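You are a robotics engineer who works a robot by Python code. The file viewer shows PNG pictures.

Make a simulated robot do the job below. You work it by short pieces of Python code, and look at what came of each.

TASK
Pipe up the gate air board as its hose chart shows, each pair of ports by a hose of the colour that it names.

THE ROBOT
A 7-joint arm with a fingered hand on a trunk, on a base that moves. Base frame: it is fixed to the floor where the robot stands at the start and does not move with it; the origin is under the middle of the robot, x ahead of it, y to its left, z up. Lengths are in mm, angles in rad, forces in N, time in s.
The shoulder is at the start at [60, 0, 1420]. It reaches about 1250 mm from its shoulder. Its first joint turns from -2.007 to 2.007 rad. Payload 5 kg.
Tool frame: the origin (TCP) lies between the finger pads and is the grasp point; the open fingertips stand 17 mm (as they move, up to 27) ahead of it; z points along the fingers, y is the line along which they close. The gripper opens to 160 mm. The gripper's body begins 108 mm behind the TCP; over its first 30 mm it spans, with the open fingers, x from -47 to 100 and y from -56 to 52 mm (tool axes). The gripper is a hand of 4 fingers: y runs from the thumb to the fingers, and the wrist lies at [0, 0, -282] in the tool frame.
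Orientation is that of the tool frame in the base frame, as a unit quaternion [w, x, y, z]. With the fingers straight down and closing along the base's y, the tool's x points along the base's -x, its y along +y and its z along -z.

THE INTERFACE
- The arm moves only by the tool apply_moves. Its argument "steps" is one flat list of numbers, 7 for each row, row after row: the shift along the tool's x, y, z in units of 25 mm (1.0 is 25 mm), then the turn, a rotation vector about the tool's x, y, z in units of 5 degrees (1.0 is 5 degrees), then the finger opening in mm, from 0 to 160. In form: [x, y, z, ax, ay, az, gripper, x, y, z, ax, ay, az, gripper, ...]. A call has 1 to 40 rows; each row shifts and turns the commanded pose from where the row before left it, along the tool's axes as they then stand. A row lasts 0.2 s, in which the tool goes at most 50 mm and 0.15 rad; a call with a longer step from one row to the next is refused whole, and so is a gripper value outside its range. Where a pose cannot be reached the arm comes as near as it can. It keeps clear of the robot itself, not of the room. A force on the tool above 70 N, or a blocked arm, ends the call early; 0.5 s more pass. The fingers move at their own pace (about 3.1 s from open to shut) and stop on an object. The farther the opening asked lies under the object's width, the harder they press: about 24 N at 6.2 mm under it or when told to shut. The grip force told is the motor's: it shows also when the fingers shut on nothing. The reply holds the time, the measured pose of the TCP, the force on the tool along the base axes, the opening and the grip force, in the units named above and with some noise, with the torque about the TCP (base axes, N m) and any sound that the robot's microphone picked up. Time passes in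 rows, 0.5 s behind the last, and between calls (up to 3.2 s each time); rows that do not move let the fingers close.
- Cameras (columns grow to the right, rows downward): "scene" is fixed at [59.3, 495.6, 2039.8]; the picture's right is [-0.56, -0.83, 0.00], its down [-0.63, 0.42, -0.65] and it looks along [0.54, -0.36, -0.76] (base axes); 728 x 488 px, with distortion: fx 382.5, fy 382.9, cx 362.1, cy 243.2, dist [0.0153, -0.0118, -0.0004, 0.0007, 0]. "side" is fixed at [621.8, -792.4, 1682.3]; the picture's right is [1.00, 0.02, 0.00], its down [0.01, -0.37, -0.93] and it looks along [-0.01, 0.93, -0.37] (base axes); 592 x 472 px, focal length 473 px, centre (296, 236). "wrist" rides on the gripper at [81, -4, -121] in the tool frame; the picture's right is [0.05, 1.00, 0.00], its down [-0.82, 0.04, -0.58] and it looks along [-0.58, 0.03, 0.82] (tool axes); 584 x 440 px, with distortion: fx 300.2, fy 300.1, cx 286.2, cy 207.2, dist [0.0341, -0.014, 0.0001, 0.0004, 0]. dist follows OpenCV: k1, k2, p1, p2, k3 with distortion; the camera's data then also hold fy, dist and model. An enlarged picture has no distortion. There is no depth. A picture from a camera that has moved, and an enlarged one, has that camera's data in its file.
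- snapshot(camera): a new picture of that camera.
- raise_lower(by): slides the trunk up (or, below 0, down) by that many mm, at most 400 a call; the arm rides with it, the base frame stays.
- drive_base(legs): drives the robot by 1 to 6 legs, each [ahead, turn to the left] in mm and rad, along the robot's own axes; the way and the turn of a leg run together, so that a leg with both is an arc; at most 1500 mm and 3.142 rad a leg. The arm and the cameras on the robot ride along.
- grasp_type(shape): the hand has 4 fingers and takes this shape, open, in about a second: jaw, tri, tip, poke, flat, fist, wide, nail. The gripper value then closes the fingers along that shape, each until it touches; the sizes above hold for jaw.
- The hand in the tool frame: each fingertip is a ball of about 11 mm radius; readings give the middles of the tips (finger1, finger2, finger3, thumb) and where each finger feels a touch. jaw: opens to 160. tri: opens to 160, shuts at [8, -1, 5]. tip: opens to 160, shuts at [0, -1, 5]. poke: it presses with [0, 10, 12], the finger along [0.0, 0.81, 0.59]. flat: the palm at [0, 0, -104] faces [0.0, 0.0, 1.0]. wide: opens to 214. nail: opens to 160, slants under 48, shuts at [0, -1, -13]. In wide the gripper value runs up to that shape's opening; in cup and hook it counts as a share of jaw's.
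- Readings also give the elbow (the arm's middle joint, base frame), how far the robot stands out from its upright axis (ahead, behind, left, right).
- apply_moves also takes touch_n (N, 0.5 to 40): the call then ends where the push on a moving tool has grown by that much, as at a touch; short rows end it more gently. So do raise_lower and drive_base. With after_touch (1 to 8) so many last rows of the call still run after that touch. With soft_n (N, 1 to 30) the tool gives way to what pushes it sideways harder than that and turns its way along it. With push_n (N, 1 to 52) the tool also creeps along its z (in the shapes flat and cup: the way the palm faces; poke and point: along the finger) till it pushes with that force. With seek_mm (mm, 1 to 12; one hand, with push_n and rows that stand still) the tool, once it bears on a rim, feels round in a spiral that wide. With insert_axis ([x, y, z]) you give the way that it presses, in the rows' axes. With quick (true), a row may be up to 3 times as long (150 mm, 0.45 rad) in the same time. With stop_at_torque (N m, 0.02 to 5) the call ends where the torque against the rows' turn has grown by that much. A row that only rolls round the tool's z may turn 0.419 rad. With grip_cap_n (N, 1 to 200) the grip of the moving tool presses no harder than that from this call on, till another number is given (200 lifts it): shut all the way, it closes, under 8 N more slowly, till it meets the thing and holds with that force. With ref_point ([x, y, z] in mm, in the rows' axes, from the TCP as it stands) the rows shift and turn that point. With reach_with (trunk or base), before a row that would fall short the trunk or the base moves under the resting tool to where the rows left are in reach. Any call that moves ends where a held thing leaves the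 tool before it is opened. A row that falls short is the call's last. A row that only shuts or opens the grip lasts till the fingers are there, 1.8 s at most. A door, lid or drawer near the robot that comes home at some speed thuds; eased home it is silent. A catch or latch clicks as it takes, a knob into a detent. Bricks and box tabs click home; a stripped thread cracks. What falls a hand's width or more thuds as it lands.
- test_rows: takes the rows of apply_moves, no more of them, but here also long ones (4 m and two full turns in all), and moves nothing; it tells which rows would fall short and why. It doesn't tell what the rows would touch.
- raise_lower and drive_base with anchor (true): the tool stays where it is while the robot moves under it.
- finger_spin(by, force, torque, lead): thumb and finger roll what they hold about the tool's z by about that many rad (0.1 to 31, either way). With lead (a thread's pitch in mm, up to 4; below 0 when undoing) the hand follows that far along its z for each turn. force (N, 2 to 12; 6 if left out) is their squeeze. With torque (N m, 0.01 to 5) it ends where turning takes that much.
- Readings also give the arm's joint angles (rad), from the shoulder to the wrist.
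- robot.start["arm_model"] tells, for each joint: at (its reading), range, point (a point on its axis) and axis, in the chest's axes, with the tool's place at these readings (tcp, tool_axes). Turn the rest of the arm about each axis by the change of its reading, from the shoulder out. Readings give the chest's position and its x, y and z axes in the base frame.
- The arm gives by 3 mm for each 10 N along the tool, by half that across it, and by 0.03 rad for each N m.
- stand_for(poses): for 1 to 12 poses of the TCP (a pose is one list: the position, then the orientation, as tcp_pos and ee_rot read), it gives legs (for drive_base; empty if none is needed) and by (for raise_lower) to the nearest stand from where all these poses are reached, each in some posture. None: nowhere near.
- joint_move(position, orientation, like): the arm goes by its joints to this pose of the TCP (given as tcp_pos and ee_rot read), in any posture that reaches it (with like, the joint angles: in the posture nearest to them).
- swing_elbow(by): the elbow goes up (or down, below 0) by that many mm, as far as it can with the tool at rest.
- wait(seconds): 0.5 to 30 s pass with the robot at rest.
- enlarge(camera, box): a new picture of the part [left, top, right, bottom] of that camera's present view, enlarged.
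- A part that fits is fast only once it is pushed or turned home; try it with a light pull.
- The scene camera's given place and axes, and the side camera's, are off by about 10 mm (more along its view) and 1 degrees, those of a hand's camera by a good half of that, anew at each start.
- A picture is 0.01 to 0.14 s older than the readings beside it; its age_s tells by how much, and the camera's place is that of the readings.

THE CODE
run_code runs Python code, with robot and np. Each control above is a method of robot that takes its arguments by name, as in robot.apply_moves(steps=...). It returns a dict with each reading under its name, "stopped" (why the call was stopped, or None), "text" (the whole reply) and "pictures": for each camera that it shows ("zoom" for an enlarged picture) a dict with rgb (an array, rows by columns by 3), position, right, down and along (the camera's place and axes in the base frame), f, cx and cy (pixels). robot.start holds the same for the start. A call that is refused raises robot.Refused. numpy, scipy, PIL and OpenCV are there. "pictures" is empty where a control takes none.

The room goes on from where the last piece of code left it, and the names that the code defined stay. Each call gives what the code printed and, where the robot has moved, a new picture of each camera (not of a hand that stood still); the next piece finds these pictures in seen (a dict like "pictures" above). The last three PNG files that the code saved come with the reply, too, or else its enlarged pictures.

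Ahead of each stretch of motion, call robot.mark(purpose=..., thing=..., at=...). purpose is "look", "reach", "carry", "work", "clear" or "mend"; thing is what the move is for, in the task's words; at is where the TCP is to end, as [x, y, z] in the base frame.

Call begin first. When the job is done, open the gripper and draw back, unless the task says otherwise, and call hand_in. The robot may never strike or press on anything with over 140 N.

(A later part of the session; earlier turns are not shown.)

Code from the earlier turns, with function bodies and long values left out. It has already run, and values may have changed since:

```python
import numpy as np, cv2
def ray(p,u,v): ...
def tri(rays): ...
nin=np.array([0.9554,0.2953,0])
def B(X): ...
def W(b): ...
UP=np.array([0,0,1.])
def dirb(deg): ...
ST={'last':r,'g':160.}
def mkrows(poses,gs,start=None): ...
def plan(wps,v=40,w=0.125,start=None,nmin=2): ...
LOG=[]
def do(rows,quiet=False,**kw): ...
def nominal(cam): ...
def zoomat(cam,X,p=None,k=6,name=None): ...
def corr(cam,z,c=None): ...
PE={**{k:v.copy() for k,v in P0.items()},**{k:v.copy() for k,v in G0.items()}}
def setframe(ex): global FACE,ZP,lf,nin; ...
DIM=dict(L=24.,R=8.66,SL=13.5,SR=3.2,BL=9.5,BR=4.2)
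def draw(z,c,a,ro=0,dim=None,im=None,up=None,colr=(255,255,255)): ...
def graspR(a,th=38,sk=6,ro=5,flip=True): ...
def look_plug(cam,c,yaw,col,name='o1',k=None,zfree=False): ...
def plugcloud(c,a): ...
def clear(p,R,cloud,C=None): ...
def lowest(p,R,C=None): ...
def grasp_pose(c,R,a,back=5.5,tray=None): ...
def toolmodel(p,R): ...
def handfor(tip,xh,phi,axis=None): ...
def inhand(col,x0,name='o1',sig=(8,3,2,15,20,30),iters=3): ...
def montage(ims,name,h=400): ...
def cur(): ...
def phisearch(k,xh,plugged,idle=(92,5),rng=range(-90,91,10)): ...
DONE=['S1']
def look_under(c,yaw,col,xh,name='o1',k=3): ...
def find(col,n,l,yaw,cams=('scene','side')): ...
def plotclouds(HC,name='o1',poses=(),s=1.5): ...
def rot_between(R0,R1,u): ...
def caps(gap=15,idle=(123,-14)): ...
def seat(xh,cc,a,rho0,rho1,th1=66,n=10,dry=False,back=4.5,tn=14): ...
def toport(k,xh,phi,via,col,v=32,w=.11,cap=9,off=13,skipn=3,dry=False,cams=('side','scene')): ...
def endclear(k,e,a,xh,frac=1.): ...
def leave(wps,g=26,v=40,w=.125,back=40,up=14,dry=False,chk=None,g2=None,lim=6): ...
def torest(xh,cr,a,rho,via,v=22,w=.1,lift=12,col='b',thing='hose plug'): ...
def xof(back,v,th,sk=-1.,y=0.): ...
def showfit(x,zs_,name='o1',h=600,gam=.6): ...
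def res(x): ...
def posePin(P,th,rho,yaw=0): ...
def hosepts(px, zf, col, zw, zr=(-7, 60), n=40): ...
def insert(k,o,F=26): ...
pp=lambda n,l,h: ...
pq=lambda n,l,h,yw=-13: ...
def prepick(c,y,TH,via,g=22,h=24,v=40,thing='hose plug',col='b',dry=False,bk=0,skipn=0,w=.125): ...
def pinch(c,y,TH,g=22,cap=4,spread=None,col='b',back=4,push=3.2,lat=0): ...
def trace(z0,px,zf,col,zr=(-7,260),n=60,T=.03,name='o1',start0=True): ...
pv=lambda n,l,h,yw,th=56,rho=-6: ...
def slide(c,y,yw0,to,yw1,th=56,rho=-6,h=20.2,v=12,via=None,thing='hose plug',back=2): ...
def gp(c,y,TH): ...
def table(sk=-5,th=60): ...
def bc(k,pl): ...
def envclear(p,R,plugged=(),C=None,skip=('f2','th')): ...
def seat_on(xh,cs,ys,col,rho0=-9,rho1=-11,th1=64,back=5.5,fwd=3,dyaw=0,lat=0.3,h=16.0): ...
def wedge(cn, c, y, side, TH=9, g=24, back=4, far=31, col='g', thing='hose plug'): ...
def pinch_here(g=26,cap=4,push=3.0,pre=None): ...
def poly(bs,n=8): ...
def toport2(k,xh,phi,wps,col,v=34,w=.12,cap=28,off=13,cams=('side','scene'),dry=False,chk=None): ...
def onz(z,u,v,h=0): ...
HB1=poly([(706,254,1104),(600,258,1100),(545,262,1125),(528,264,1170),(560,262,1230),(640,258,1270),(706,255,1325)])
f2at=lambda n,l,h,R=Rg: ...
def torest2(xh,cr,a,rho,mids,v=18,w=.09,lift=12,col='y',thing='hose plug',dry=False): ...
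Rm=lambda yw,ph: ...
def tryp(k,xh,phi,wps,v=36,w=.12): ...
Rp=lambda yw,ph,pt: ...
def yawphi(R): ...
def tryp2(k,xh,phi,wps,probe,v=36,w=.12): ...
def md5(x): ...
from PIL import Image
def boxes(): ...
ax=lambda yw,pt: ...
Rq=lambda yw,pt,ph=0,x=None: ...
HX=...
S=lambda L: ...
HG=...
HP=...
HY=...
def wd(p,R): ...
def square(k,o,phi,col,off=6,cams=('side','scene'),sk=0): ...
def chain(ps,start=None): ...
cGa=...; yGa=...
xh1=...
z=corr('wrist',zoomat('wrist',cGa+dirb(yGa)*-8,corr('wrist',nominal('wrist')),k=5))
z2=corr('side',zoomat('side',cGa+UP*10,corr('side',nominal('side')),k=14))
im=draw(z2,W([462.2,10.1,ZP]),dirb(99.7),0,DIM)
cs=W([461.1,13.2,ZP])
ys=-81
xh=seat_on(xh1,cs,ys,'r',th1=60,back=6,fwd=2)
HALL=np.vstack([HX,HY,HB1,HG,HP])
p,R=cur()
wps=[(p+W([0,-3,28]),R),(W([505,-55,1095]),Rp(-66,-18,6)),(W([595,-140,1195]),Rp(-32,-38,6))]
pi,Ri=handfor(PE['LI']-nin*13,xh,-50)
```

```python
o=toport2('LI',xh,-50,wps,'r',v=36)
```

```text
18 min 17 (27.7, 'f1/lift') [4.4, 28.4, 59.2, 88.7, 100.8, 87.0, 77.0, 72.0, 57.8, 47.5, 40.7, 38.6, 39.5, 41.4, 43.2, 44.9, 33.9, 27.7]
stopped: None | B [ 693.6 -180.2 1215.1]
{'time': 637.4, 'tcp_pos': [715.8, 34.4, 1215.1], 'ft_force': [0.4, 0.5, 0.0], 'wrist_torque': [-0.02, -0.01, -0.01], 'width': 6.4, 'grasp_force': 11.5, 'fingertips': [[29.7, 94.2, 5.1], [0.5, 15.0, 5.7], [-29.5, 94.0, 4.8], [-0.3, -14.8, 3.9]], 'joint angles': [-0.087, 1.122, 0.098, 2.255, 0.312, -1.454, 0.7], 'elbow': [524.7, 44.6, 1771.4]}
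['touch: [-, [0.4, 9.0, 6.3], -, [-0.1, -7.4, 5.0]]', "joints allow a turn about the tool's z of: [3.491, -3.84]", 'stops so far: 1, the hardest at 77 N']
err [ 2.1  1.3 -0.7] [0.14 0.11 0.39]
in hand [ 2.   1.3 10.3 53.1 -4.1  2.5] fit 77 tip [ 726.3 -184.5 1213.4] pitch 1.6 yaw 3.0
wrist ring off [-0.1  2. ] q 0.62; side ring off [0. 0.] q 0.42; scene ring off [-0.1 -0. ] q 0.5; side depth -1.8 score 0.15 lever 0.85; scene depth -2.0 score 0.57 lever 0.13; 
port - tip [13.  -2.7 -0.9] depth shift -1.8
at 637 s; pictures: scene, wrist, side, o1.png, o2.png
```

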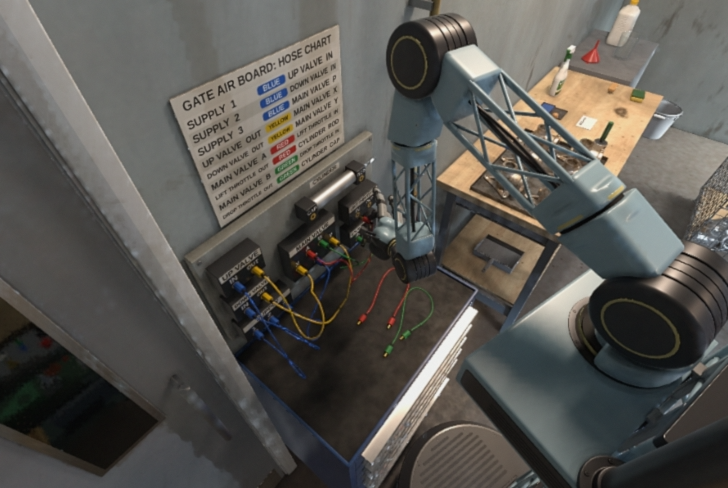

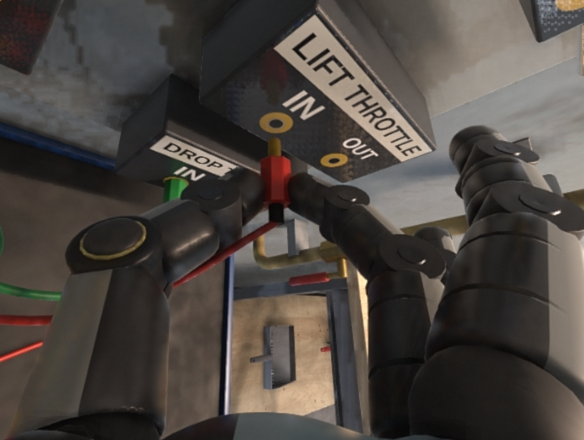

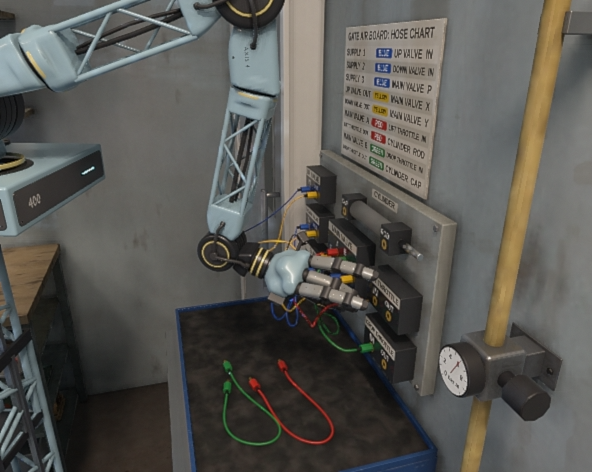

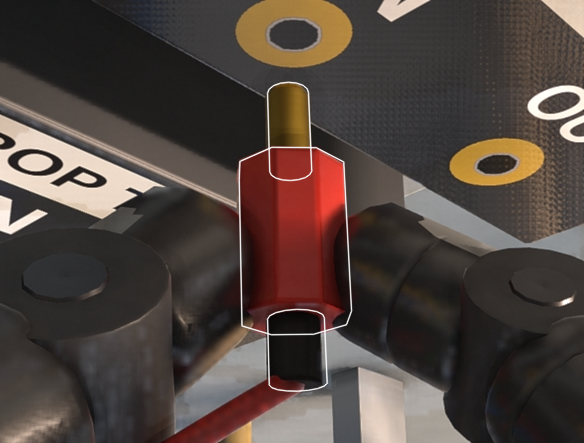

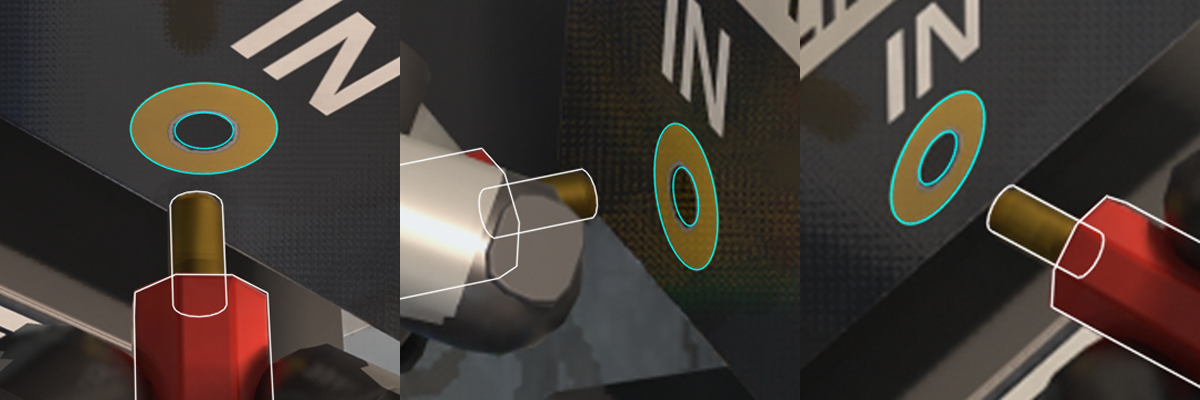

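```python
r=insert('LI',o,F=22)
```

```text
{'f2': (7.2, 'lift'), 'th': (4.1, 'lift'), 'f1': (16.1, 'lift'), 'f3': (28.8, 'lift'), 'cam': (61.4, 'main'), 'palm': (62.7, 'Y')}
stopped: stopped in row 11: the force on the tool changed by as much as was asked; the commanded pose now lies on the row's line, as far along as the tool got | B [ 715.5 -182.1 1214.6]
{'time': 640.4, 'tcp_pos': [737.3, 39.1, 1214.6], 'ft_force': [-1.3, -1.0, 0.3], 'wrist_torque': [-0.03, 0.04, 0.01], 'width': 6.4, 'grasp_force': 24.2, 'fingertips': [[30.1, 94.8, 5.2], [-0.5, 13.7, 6.0], [-30.0, 94.6, 3.5], [0.2, -14.0, 3.8]], 'joint angles': [-0.099, 1.103, 0.122, 2.203, 0.4, -1.372, 0.651], 'elbow': [521.6, 47.3, 1782.8]}
['touch: [-, [-0.1, 10.7, 6.3], -, [-0.2, -5.8, 4.1]]', "joints allow a turn about the tool's z of: [3.491, -4.014]", 'stops so far: 1, the hardest at 77 N', "stopped in row 11: the force on the tool changed by as much as was asked; the commanded pose now lies on the row's line, as far along as the tool got"]
stem in by 11.2
stopped: None | B [ 721.6 -182.7 1214.5]
{'time': 642.0, 'tcp_pos': [743.3, 40.3, 1214.5], 'ft_force': [-18.3, -3.9, -2.2], 'wrist_torque': [-0.02, 0.05, 0.02], 'width': 6.5, 'grasp_force': 24.0, 'fingertips': [[30.1, 94.8, 5.2], [-0.4, 15.1, 5.5], [-30.0, 94.6, 3.5], [-0.3, -14.6, 3.2]], 'joint angles': [-0.101, 1.101, 0.124, 2.187, 0.407, -1.347, 0.641], 'elbow': [521.1, 51.8, 1781.1]}
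['mean force: [-11.93, -2.58, -2.14]', 'touch: [-, [0.0, 9.5, 6.2], -, [1.4, -7.1, 6.0]]', "joints allow a turn about the tool's z of: [3.491, -4.014]", 'heard: snap', 'stops so far: 1, the hardest at 77 N']
['S1', 'S2', 'DI', 'UI', 'P', 'S3', 'Y', 'DO', 'B', 'TI', 'X', 'UO', 'A', 'LI']
at 642 s; pictures: scene, wrist, side, o2.png
```

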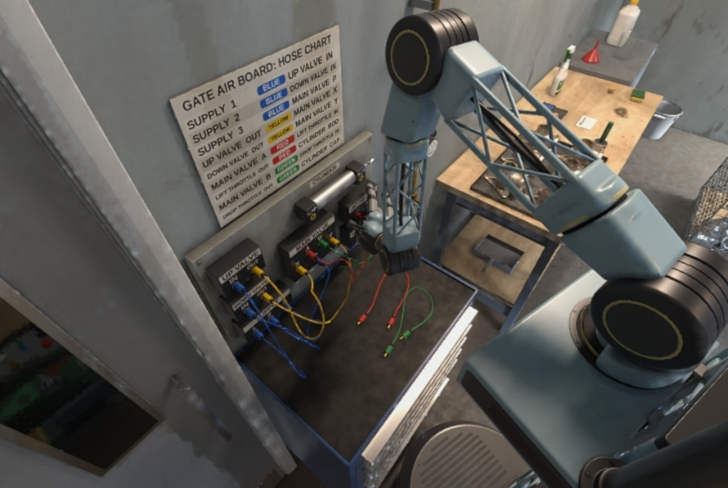

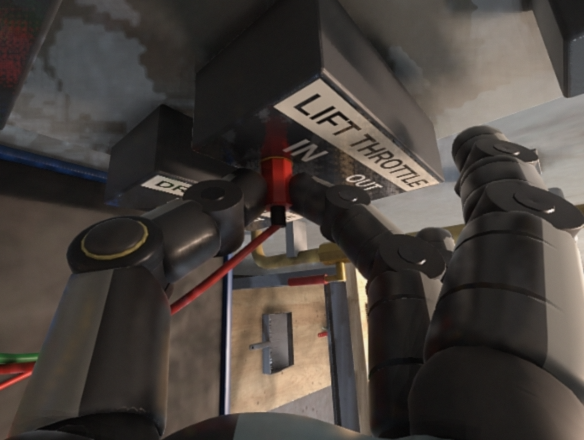

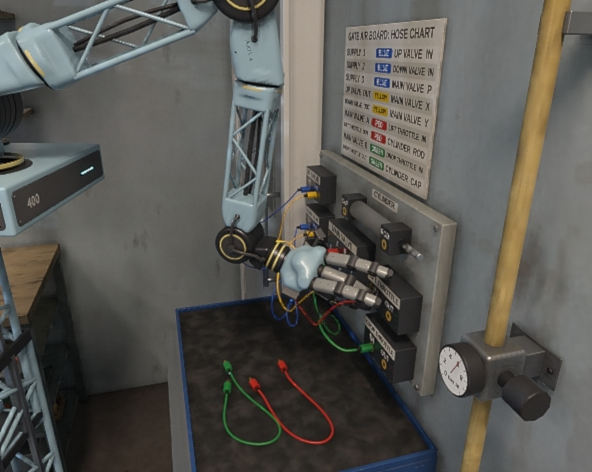

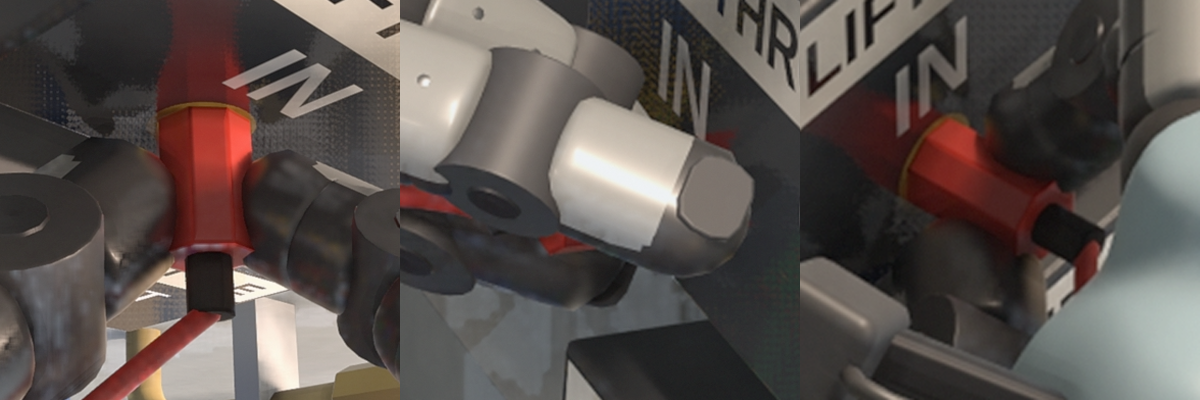

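```python
Xc=W([640,-70,1130])
zs1=corr('scene',zoomat('scene',Xc,corr('scene',nominal('scene')),k=5));zs2=corr('side',zoomat('side',Xc,corr('side',nominal('side')),k=4))
Image.fromarray(zs1['rgb']).save('o1.png');Image.fromarray(zs2['rgb']).save('o2.png')
cGa,yGa=find('g',462,10,100);cGb,yGb=find('g',450,-65,80);cRb,yRb=find('r',511,-71,103);cRa,yRa=find('r',590,-24,90)
```

```text
scene plug [462.   10.7  96.9] moved [-0.   0.7] fit 70
side plug [461.8  10.1  96.5] moved [-0.2  0.1] fit 30
scene plug [449.8 -64.4  78.5] moved [-0.2  0.6] fit 69
side plug [449.5 -64.6  77.8] moved [-0.5  0.4] fit 28
scene plug [511.6 -71.  103.6] moved [0.6 0. ] fit 60
side plug [511.5 -71.2 103.1] moved [ 0.5 -0.2] fit 37
scene plug [590.3 -23.1  93.5] moved [0.3 0.9] fit 45
side plug [590.2 -23.8  93.5] moved [0.2 0.2] fit 47
at 642 s; pictures: o1.png, o2.png
```

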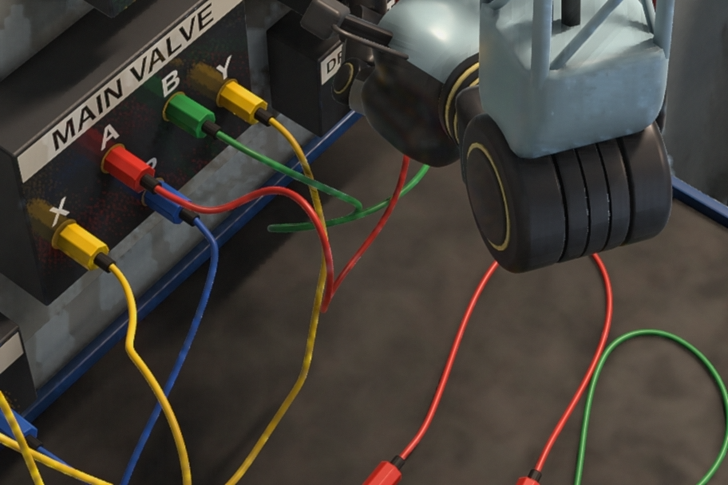

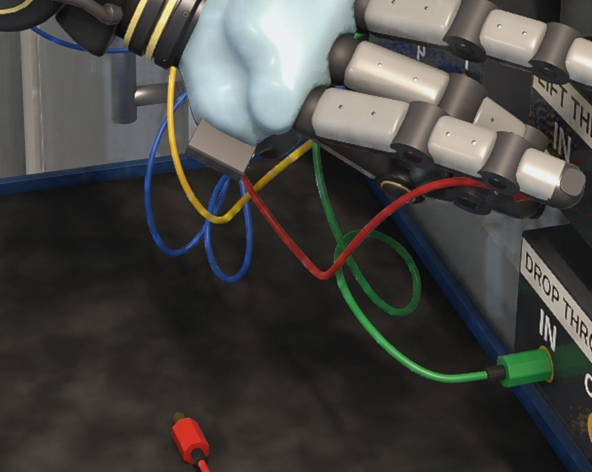

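```python
X_,e_=tri([ray(zs1,324,312),ray(zs2,324,277)]);print(B(X_).round(0),np.round(e_,1))
H1=trace(zs1,[(326,308),(350,265),(385,215),(402,180),(406,158)],[zs2],'r',zr=(100,260),start0=False,name='o1',n=20);print(np.array([B(x) for x in H1[::4]]).round(0).tolist())
HR=np.vstack([poly([(704,29,1230),(670,25,1225),(640,0,1230),(618,-12,1205),(620,-30,1160),B(X_)]),H1,poly([B(H1[-1]),(680,-160,1200),(704,-186,1214)])])
HALL=np.vstack([HX,HY,HB1,HG,HP,HR[:-12]])
p,R=cur();b0=B(p);a=dirb(yGa);Rg=graspR(a,9,0,-1.8);pg=grasp_pose(cGa,Rg,a,back=4);CH=np.array(ST['last']['chest position'])
wps=[(W(b0+[-85,20,45]),Rp(6,-42,14)),(W([535,-100,1215]),Rp(42,-16,36)),(W([465,-15,1095]),Rp(84,-3,44)),(pg+UP*26,Rg)]
leave(wps,g=21,g2=21,back=36,up=10,chk=HALL,dry=True,v=44,w=.13);print([round(wd(*x)) for x in plan(wps,44,.13)])
```

```text
[ 659.  -45. 1081.] [6.9 6.9]
[[633.0, -25.0, 1122.0], [647.0, -56.0, 1110.0], [651.0, -81.0, 1110.0], [649.0, -100.0, 1122.0], [650.0, -116.0, 1138.0]]
rows 21 min clear 15 (28.1, 'f2/tray') [67.2, 84.4, 88.7, 91.7, 96.6, 97.5, 100.9, 99.5, 68.7, 45.6, 51.6, 64.9, 78.2, 65.9, 37.6, 28.1, 28.1]
hose [19.7, 22.7, 32.3, 55.8, 69.4, 82.3, 96.4, 99.8, 100.7, 93.3, 71.4, 59.3, 42.6, 24.8, 19.2, 15.6, 31.1, 45.6, 51.3, 51.3]
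[503, 462, 422, 398, 384, 380, 383, 392, 402, 405, 411, 420, 433, 453, 476, 499, 517, 524]
at 642 s; pictures: scene, wrist, side, o1.png
```

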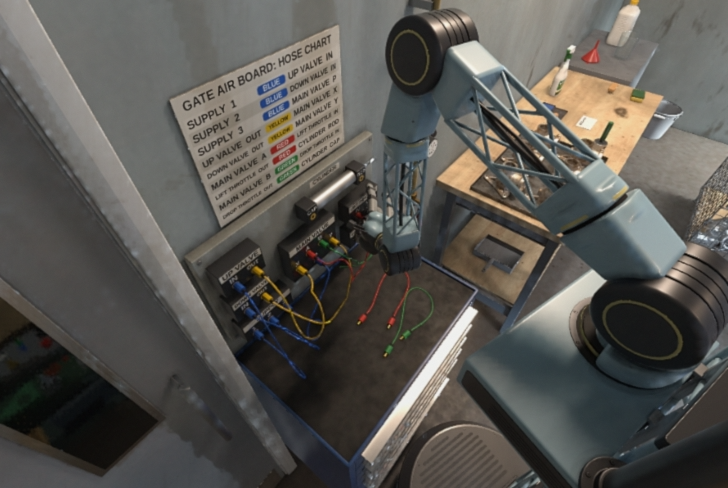

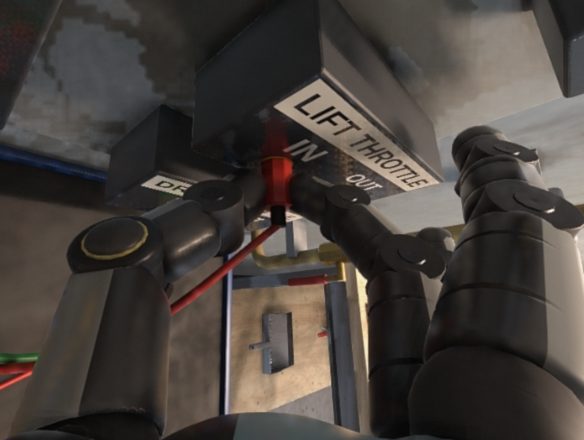

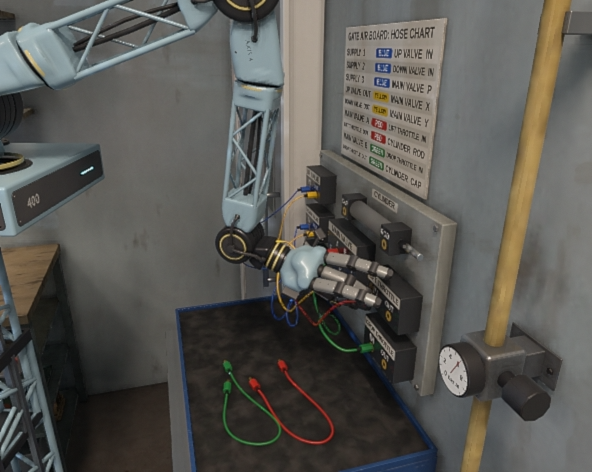

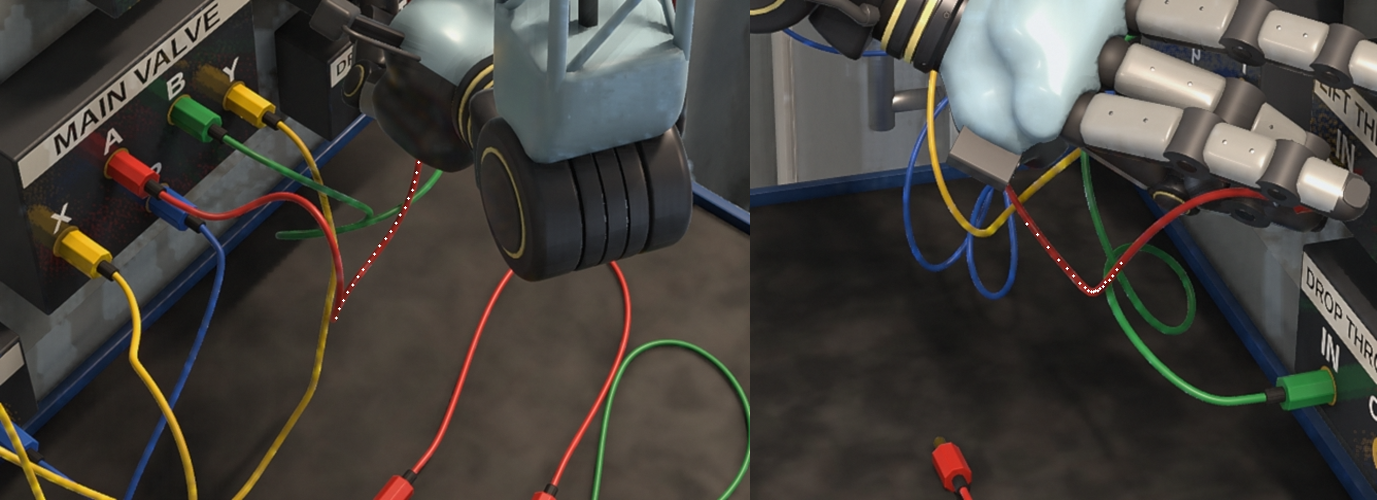

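```python
wps=[(W(b0+[-85,20,45]),Rp(6,-42,14)),(W([530,-100,1215]),Rp(42,-16,36)),(W([452,-22,1090]),Rp(82,-3,44)),(pg+UP*26,Rg)]
r=leave(wps,g=21,g2=21,back=36,up=10,chk=HALL,v=44,w=.13)
if r: cGa,yGa=look_plug('wrist',cGa,yGa,'g');cRb,yRb=look_plug('wrist',cRb,yRb,'r',name='o2')
```

```text
rows 21 min clear 15 (28.1, 'f2/tray') [67.3, 84.6, 89.7, 93.4, 99.1, 101.2, 106.0, 101.7, 74.3, 60.9, 72.4, 84.8, 94.0, 59.1, 35.9, 28.1, 28.1]
hose [19.7, 22.7, 32.3, 55.9, 69.6, 83.1, 97.9, 102.0, 103.4, 94.8, 74.0, 65.1, 55.0, 39.8, 35.8, 29.3, 38.1, 47.6, 51.3, 51.3]
stopped: None | B [ 462.2    5.4 1003.7]
{'time': 646.3, 'tcp_pos': [439.7, 142.7, 1003.7], 'ft_force': [-0.2, -0.6, -1.0], 'wrist_torque': [0.01, 0.03, 0.01], 'width': 20.9, 'grasp_force': 0.0, 'fingertips': [[29.6, 124.5, -15.0], [-0.4, 20.7, 6.3], [-29.9, 122.0, -12.6], [0.4, -22.9, 4.8]], 'joint angles': [-0.171, 1.192, 0.08, 2.176, -0.417, -0.176, 0.192], 'elbow': [530.9, 85.9, 1740.9]}
["joints allow a turn about the tool's z of: [5.061, -4.538]", 'stops so far: 1, the hardest at 77 N']
err [-0.5 -0.5 -1.3]
wrist plug [462.6   9.7  96.8] moved [ 0.6 -0.9] fit 26
wrist plug [512.  -72.2 103.1] moved [ 0.4 -1.2] fit 106
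at 646 s; pictures: scene, wrist, side, o1.png, o2.png
```

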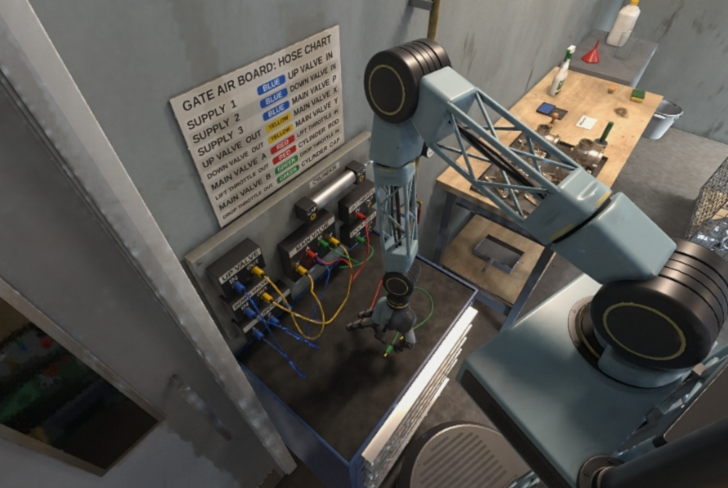

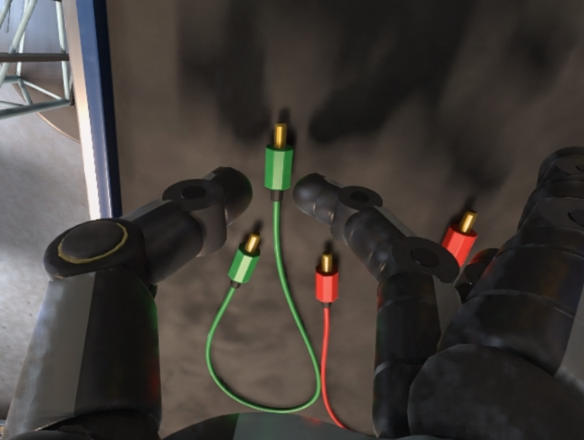

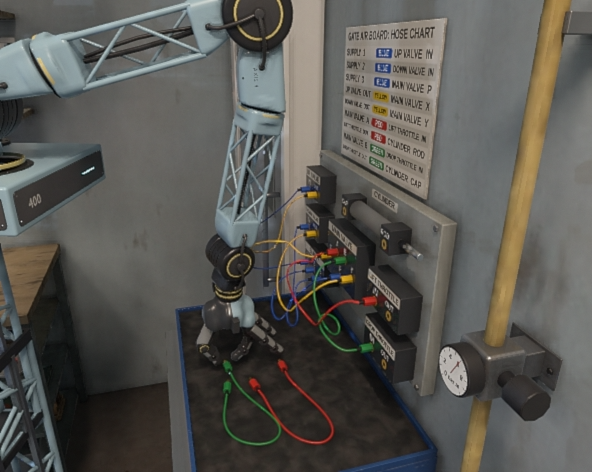

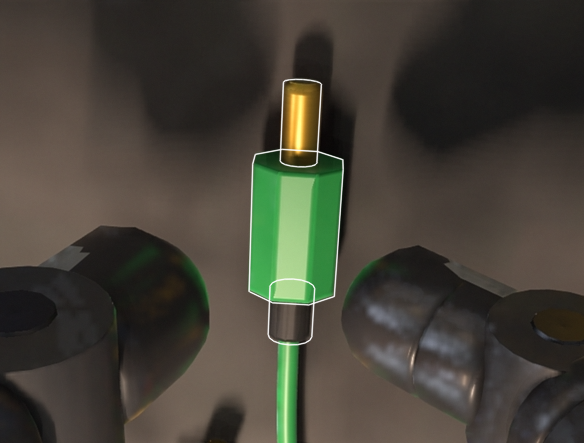

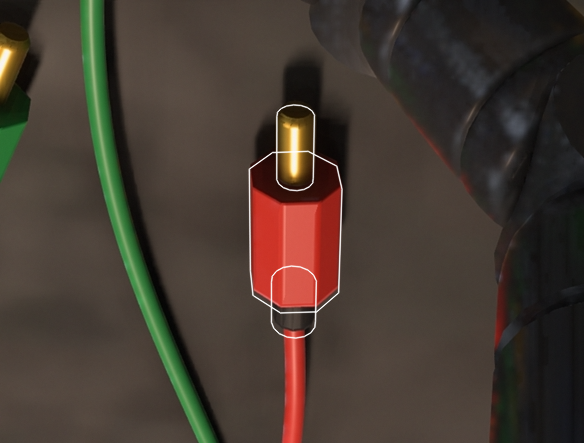

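```python
robot.mark(purpose='reach',thing='green hose plug for DROP THROTTLE OUT',at=[float(x) for x in grasp_pose(cGa,Rg,dirb(yGa),back=4)])
xh=pinch(cGa,yGa,9,g=21,col='g',back=4,push=3)
```

```text
down [463.1   6.9 983.6] [0.5, 0.3, 0.5] []
stopped: None | B [464.2   5.8 981.1]
{'time': 650.1, 'tcp_pos': [441.4, 143.7, 981.1], 'ft_force': [-0.1, 0.1, 5.3], 'wrist_torque': [0.1, -0.63, -0.02], 'width': 10.1, 'grasp_force': 4.2, 'fingertips': [[29.7, 109.9, -3.7], [0.7, 13.3, 6.2], [-29.5, 116.5, -7.9], [-0.4, -17.4, 3.4]], 'joint angles': [-0.182, 1.241, 0.068, 2.149, -0.412, -0.22, 0.185], 'elbow': [539.3, 91.1, 1715.0]}
['mean force: [0.09, -0.07, 2.56]', 'touch: [-, [-0.7, 5.3, 7.9], [-31.6, 120.9, -0.5], [-0.8, -9.1, 8.0]]', "joints allow a turn about the tool's z of: [5.061, -4.538]", 'stops so far: 1, the hardest at 77 N']
x0 [ 2.4  0.  14.8  9.   0.   0. ]
in hand [ 0.7 -2.2 15.1  8.6 -0.8 17.3] fit 40 tip [459.3  33.6 967.9] pitch 0.5 yaw 97.7
at 650 s; pictures: scene, wrist, side, o1.png
```

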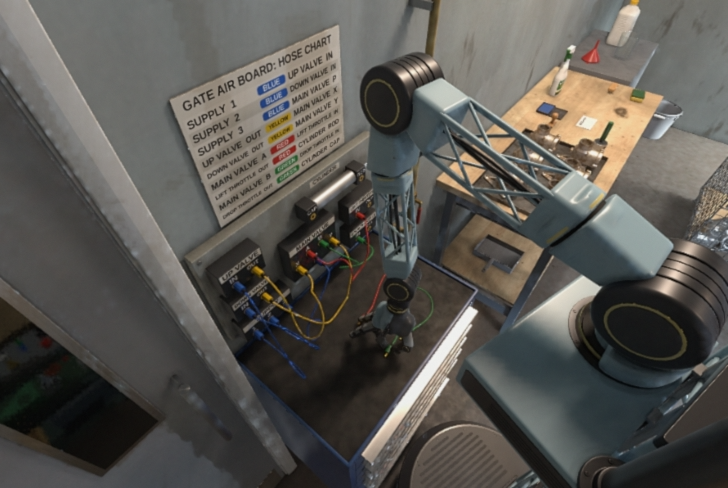

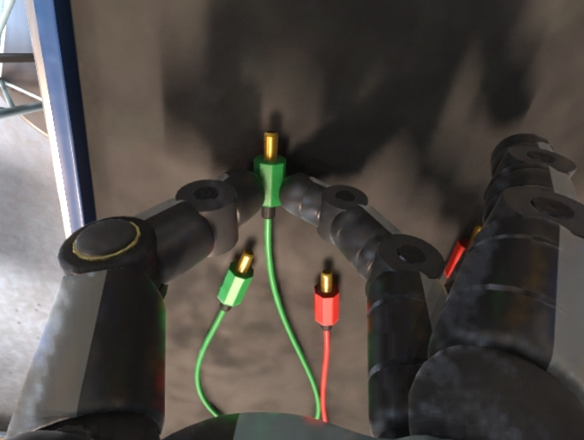

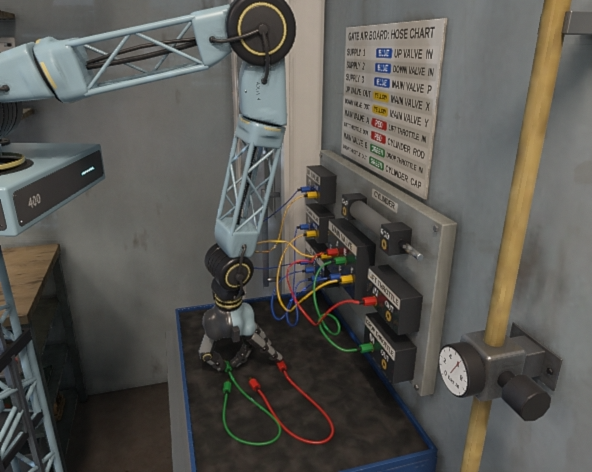

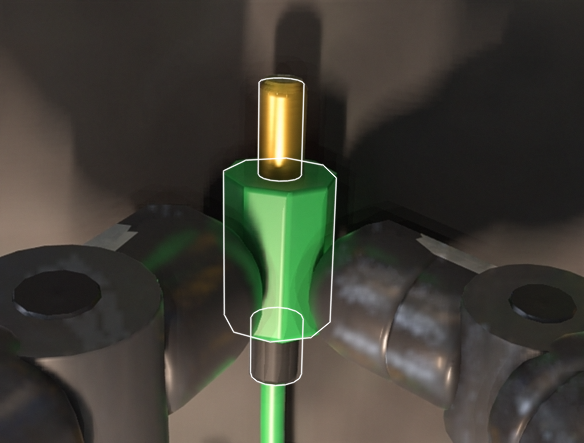

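```python
p,R=cur();c_,a_,_,_=toolmodel(p,R)(xh);cGa=c_*[1,1,0]+UP*ZP;y2=105.5
Rg=graspR(dirb(y2),8,0,-2.2);pg=grasp_pose(cGa,Rg,dirb(y2),back=4)
print(B(pg).round(1),clear(pg,Rg,plugcloud(cRa,dirb(yRa)),caps(gap=21))['f3'],clear(pg,Rg,plugcloud(cRa,dirb(yRa)),caps(gap=14,idle=(108,-2)))['f3'])
robot.mark(purpose='mend',thing='green hose plug: pinch it again, lower',at=[float(x) for x in pg])
ps=[(p+UP*1.5,R),(p+UP*1.5,R),((p+pg)/2+UP*2.5,rot_between(R,Rg,.5)),(pg+UP*2.5,Rg)]
r=do(mkrows(ps,[21]*4,start=(p,R)),quiet=True);print(B(r['tcp_pos']).round(1),r['ft_force'])
r=pinch_here(21,cap=4,push=3)
p,R=cur();ct=R.T@(cGa-p);xh=inhand('g',np.r_[ct[0],0,ct[2],8,0,0],sig=(4,2,1.5,3,12,30))
```

```text
[464.1   3.7 978.8] 3.5 0.7
[461.1   4.8 979.2] [-0.2, 1.2, 3.2]
stopped: None | B [461.2   4.3 979.3]
{'time': 653.5, 'tcp_pos': [439.0, 141.3, 979.3], 'ft_force': [0.8, 0.0, 1.5], 'wrist_torque': [0.03, -0.06, 0.0], 'width': 13.2, 'grasp_force': 3.8, 'fingertips': [[29.7, 109.9, -3.7], [-0.2, 16.1, 5.7], [-29.8, 114.0, -5.2], [0.4, -18.0, 3.8]], 'joint angles': [-0.202, 1.241, 0.065, 2.117, -0.476, -0.131, 0.124], 'elbow': [537.4, 101.2, 1718.2]}
['mean force: [0.18, 0.33, 2.7]', 'touch: [-, [-0.9, 8.1, 9.6], [-36.7, 125.6, -2.8], [-2.5, -8.5, 9.2]]', "joints allow a turn about the tool's z of: [5.061, -4.363]", 'stops so far: 1, the hardest at 77 N']
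in hand [ 2.1 -0.1 10.5  8.2  5.5 -0.1] fit 86 tip [456.1  32.2 967.5] pitch -0.1 yaw 100.1
at 654 s; pictures: scene, wrist, side, o1.png
```

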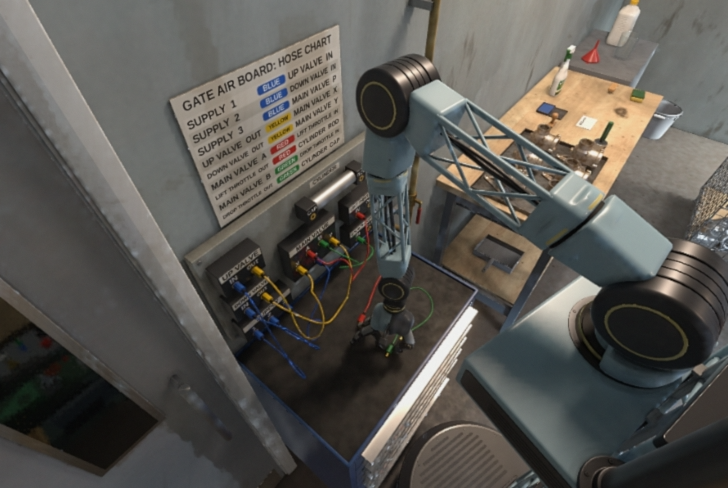

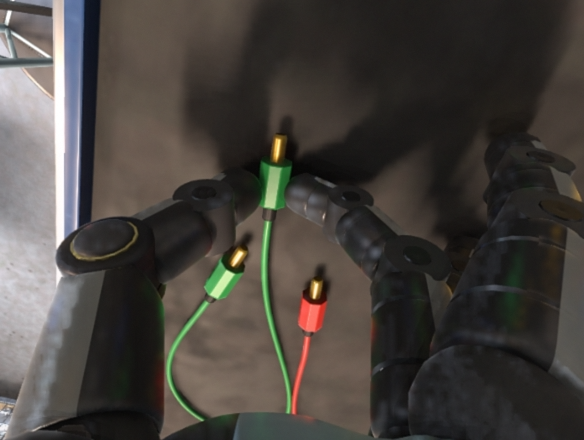

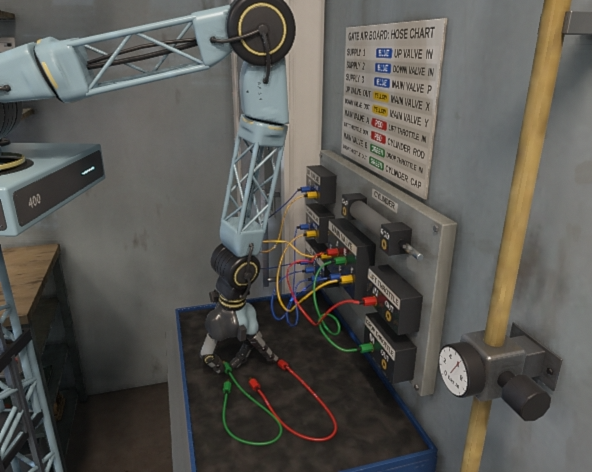

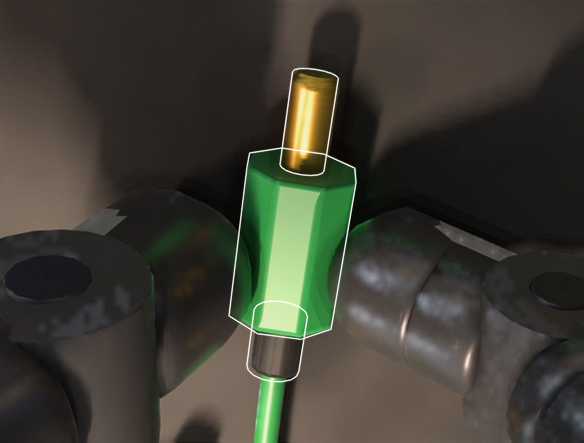

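```python
cRb,yRb=look_plug('wrist',cRb,yRb,'r',name=None);xh[4]=2.5
xh1=torest2(xh,cRb+dirb(yRb)*2+UP*16.4,dirb(yRb),-9,[([468,-4,1003],.4,0),([498,-55,1008],.9,0)],col='g',thing='green hose plug',v=16)
if xh1 is not None: cs,ys2=look_under(cRb,yRb,'r',xh1,name='o2')
```

```text
wrist plug [512.7 -71.9 103.5] moved [0.7 0.3] fit 125
12 min 2 (15.7, 'f1/tray')
stopped: stopped in row 5: the held thing left the tool; the commanded pose is now the measured one | B [462.4   4.9 988.9]
{'time': 655.4, 'tcp_pos': [440.0, 142.3, 988.9], 'ft_force': [-0.1, -0.3, 0.7], 'wrist_torque': [-0.07, 0.0, 0.04], 'width': 0.7, 'grasp_force': 0.6, 'fingertips': [[29.5, 123.7, -14.0], [0.7, 9.9, 5.2], [-29.6, 123.1, -13.1], [-0.8, -13.4, 3.7]], 'joint angles': [-0.197, 1.222, 0.068, 2.129, -0.475, -0.12, 0.124], 'elbow': [534.2, 95.7, 1726.4]}
['touch: [-, -, -, [-1.4, -5.1, 11.7]]', "joints allow a turn about the tool's z of: [5.236, -4.363]", 'stops so far: 1, the hardest at 77 N', 'stopped in row 5: the held thing left the tool; the commanded pose is now the measured one']
at 655 s; pictures: scene, wrist, side, 3562_zoom.png
```

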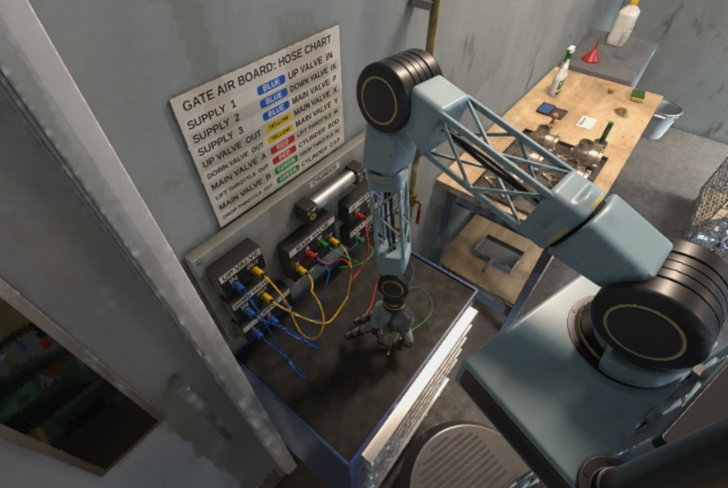

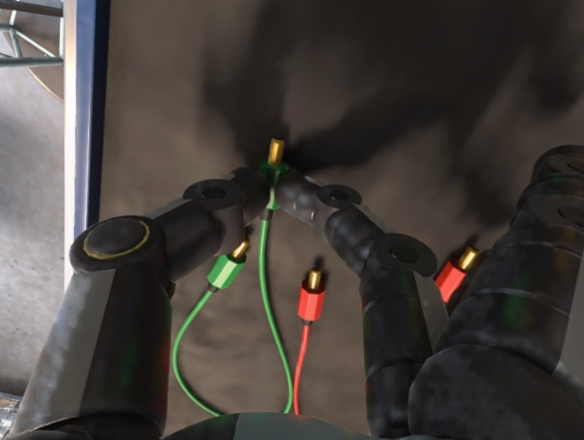

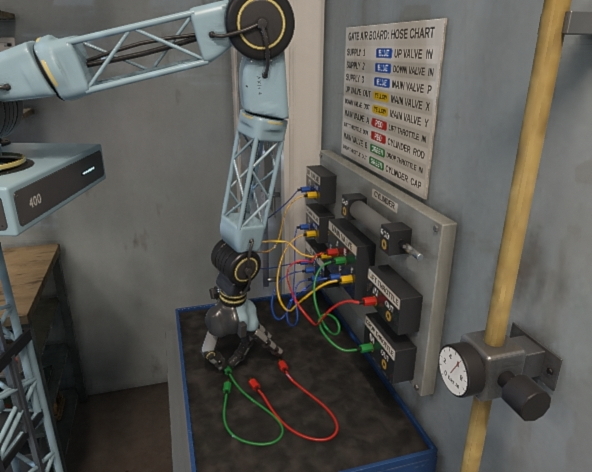

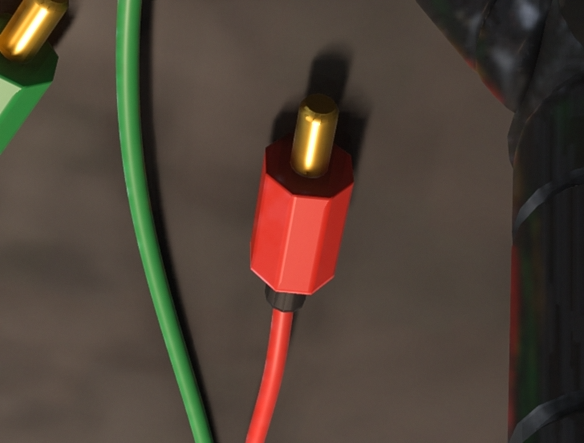

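```python
cGa,yGa=look_plug('side',cGa,100,'g',name=None);cw,yw_=look_plug('wrist',cGa,yGa,'g',name='o1');cRa,yRa=look_plug('side',cRa,yRa,'r',name=None);cRa2,yRa2=look_plug('wrist',cRa,yRa,'r',name='o2')
for TH,ro in ((9,-1.8),(5,-1.8),(0,-1.8),(9,-3.5)):
    Rg=graspR(dirb(yGa),TH,0,ro);pg=grasp_pose(cGa,Rg,dirb(yGa),back=4)
    print(TH,ro,B(pg).round(1),[clear(pg,Rg,plugcloud(cRa,dirb(yRa)),caps(gap=14,idle=i_))['f3'] for i_ in ((125,-15),(116,-8),(108,-2))],lowest(pg,Rg,caps(gap=14,idle=(106,-1))))
```

```text
side plug [459.7 -14.3  81.7] moved [ -3.  -22.5] fit 154
wrist plug [459.9  -9.4  78.6] moved [0.2 4.9] fit 136
side plug [591.3 -23.4  94. ] moved [ 1.  -0.2] fit 45
wrist plug [591.8 -21.9  89.9] moved [0.5 1.5] fit 204
9 -1.8 [459.2 -19.1 979. ] [18.0, 18.5, 23.6] {'f2': 2.3, 'th': 3.4, 'f1': 8.1, 'f3': -1.3, 'cam': 148.3, 'palm': 113.5}
5 -1.8 [459.2 -18.7 978.7] [18.0, 18.5, 23.7] {'f2': 1.9, 'th': 3.0, 'f1': 5.8, 'f3': 0.6, 'cam': 144.8, 'palm': 115.6}
0 -1.8 [459.3 -18.3 978.1] [17.8, 18.5, 23.7] {'f2': 1.3, 'th': 2.4, 'f1': 2.8, 'f3': 2.8, 'cam': 136.9, 'palm': 117.1}
9 -3.5 [459.3 -19.1 978.8] [16.9, 18.4, 23.4] {'f2': 1.6, 'th': 3.8, 'f1': 4.7, 'f3': -4.7, 'cam': 147.9, 'palm': 113.4}
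at 655 s; pictures: o1.png, o2.png
```

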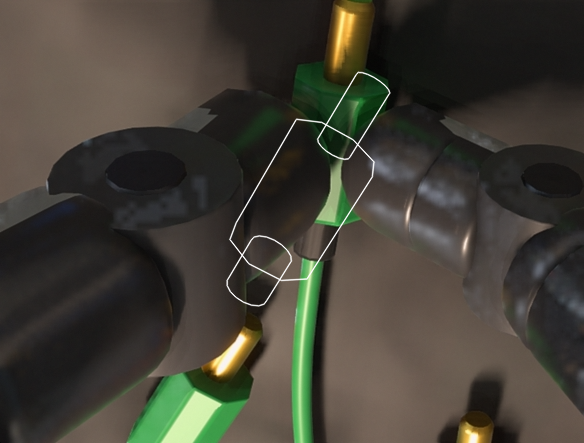

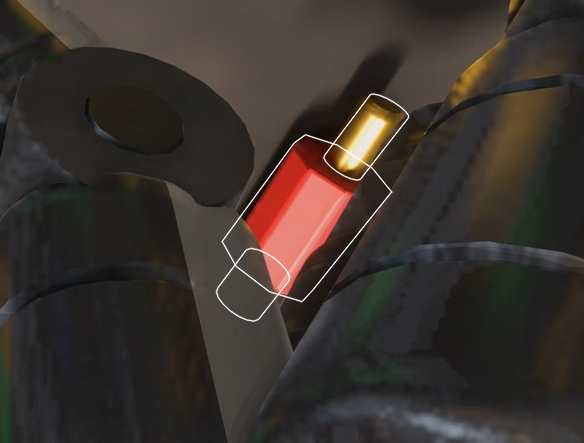

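```python
robot.mark(purpose='mend',thing='green hose plug: pinch it again after it slipped',at=[float(x) for x in W([461,4,979])])
r=do([0,0,0,0,0,0,21],quiet=True)
cGa,yGa=look_plug('wrist',W([461,7,ZP]),100,'g',name='o1')
for TH,ro,dy,bk in ((9,-1.8,0,4),(5,-1.8,0,3),(5,-1.2,2,3),(3,-1.2,1,3)):
    Rg=graspR(dirb(yGa+dy),TH,0,ro);pg=grasp_pose(cGa,Rg,dirb(yGa),back=bk)
    print(TH,ro,B(pg).round(1),[clear(pg,Rg,plugcloud(cRa,dirb(yRa)),caps(gap=14,idle=i_))['f3'] for i_ in ((125,-15),(116,-8),(108,-2))],lowest(pg,Rg,caps(gap=14,idle=(108,-2))))
```

```text
wrist plug [461.6   1.3 101.7] moved [ 0.6 -5.7] fit 48
9 -1.8 [462.7  -3.3 979. ] [-0.0, -4.0, -1.1] {'f2': 2.3, 'th': 3.4, 'f1': 9.1, 'f3': -0.3, 'cam': 148.3, 'palm': 113.5}
5 -1.8 [462.4  -2.  978.7] [2.2, -2.3, -0.2] {'f2': 1.9, 'th': 3.0, 'f1': 6.8, 'f3': 1.6, 'cam': 144.8, 'palm': 115.6}
5 -1.2 [462.4  -2.  978.9] [5.8, 0.2, 1.8] {'f2': 2.3, 'th': 3.1, 'f1': 8.3, 'f3': 3.0, 'cam': 145.0, 'palm': 115.8}
3 -1.2 [462.3  -1.8 978.7] [5.4, 0.5, 1.4] {'f2': 2.1, 'th': 2.9, 'f1': 7.1, 'f3': 4.0, 'cam': 142.0, 'palm': 116.5}
at 656 s; pictures: scene, wrist, side, o1.png
```

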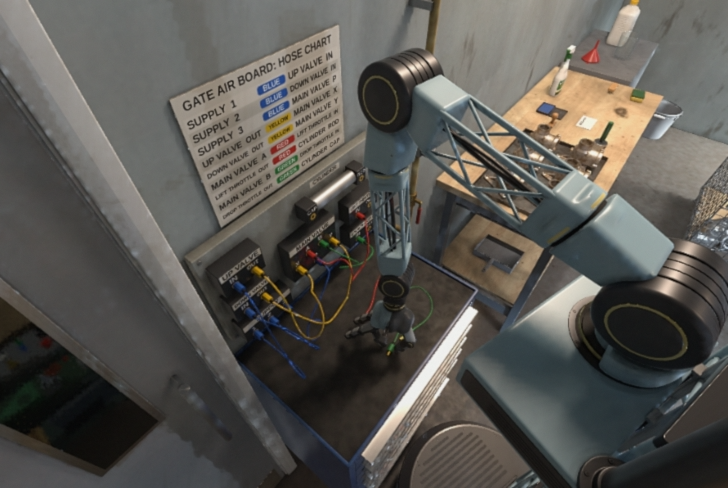

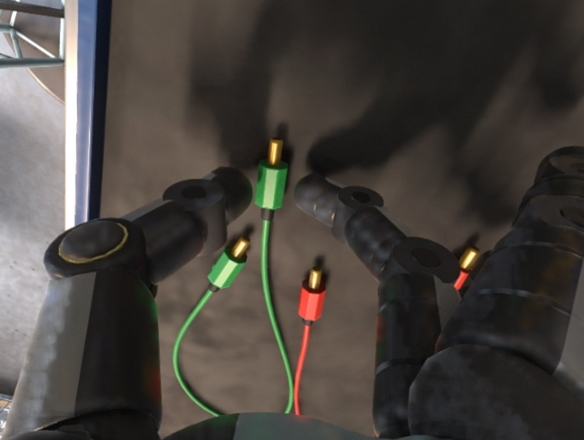

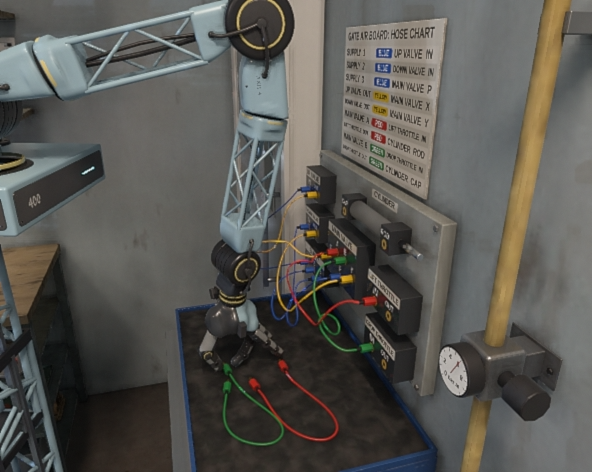

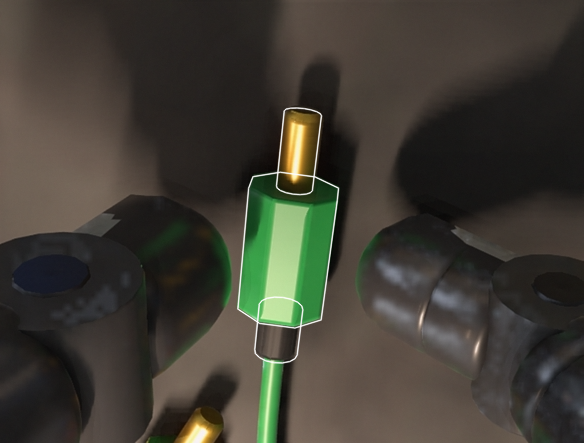

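```python
RA=plugcloud(W([591.6,-23,ZP]),dirb(93))
for TH,ro,dy,bk in ((0,-1.8,1,1.5),(0,-1,1,1.5),(-3,-1.8,1,1.5),(-3,-1,1,1.5),(3,-.6,1.5,1),(-5,-1.4,0,2)):
    Rg=graspR(dirb(yGa+dy),TH,0,ro);pg=grasp_pose(cGa,Rg,dirb(yGa),back=bk)
    print(TH,ro,B(pg).round(1),[clear(pg,Rg,RA,caps(gap=14,idle=i_))['f3'] for i_ in ((125,-15),(116,-8),(108,-2))],lowest(pg,Rg,caps(gap=14,idle=(108,-2))))
print([(r_['time'],r_['text'].split('touch: ')[1].split('\n')[0] if 'touch: ' in r_['text'] else '',r_['width']) for r_ in LOG if 'mean force' in r_['text'] and r_['tcp_pos'][2]<982][-14:])
```

```text
0 -1.8 [462.   -0.1 978.1] [6.1, 1.2, 2.5] {'f2': 1.3, 'th': 2.4, 'f1': 3.9, 'f3': 3.9, 'cam': 136.9, 'palm': 117.1}
0 -1 [462.   -0.1 978.4] [7.5, 1.6, 2.8] {'f2': 1.9, 'th': 2.5, 'f1': 5.8, 'f3': 5.8, 'cam': 137.2, 'palm': 117.3}
-3 -1.8 [462.    0.2 978.4] [8.0, 1.9, 2.8] {'f2': 1.6, 'th': 2.8, 'f1': 2.5, 'f3': 5.7, 'cam': 132.3, 'palm': 116.3}
-3 -1 [461.9   0.2 978.8] [9.5, 2.4, 2.6] {'f2': 2.2, 'th': 2.9, 'f1': 4.4, 'f3': 7.6, 'cam': 132.7, 'palm': 116.6}
3 -0.6 [461.9   0.1 979. ] [8.0, 2.5, 3.9] {'f2': 2.5, 'th': 2.9, 'f1': 8.5, 'f3': 5.4, 'cam': 142.3, 'palm': 116.7}
-5 -1.4 [462.   -0.2 978.8] [8.5, 0.5, 1.8] {'f2': 2.2, 'th': 3.1, 'f1': 2.6, 'f3': 7.8, 'cam': 129.3, 'palm': 115.7}
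[(355.0, '[-, [-2.8, 9.0, 10.1], -, [-1.8, -10.1, 10.9]]', 10.8), (360.9, '[-, [-6.1, 16.2, 16.9], -, [-6.1, -16.5, 16.0]]', 12.9), (361.9, '[-, [-2.8, 11.8, 12.3], -, [-1.1, -5.9, 9.2]]', 10.6), (388.9, '[-, [-3.2, 9.6, 13.2], -, [-4.2, -15.7, 13.7]]', 11.2), (390.0, '[-, [-2.7, 9.4, 12.3], -, [0.0, -9.2, 8.3]]', 10.6), (420.1, '[-, [-1.0, 7.7, 8.9], -, [-0.9, -8.6, 9.0]]', 11.3), (444.0, '[-, [-2.0, 9.0, 11.9], -, [-1.3, -8.9, 9.6]]', 10.7), (486.6, '[-, [-0.8, 7.4, 7.3], -, [-3.0, -13.5, 12.8]]', 12.3), (528.7, '[-, [-2.8, 9.7, 12.1], -, [-1.2, -9.5, 9.8]]', 10.3), (571.7, '[-, [-0.2, 6.6, 4.9], -, [0.0, -8.9, 5.7]]', 12.0), (595.7, '[-, [-1.8, 8.9, 10.5], -, [-2.1, -10.0, 10.5]]', 12.8), (624.5, '[-, [-2.5, 9.7, 12.3], -, [-0.9, -7.7, 8.6]]', 10.8), (650.1, '[-, [-0.7, 5.3, 7.9], [-31.6, 120.9, -0.5], [-0.8, -9.1, 8.0]]', 10.1), (653.5, '[-, [-0.9, 8.1, 9.6], [-36.7, 125.6, -2.8], [-2.5, -8.5, 9.2]]', 13.2)]
at 656 s; pictures: none, as the robot has not moved
```

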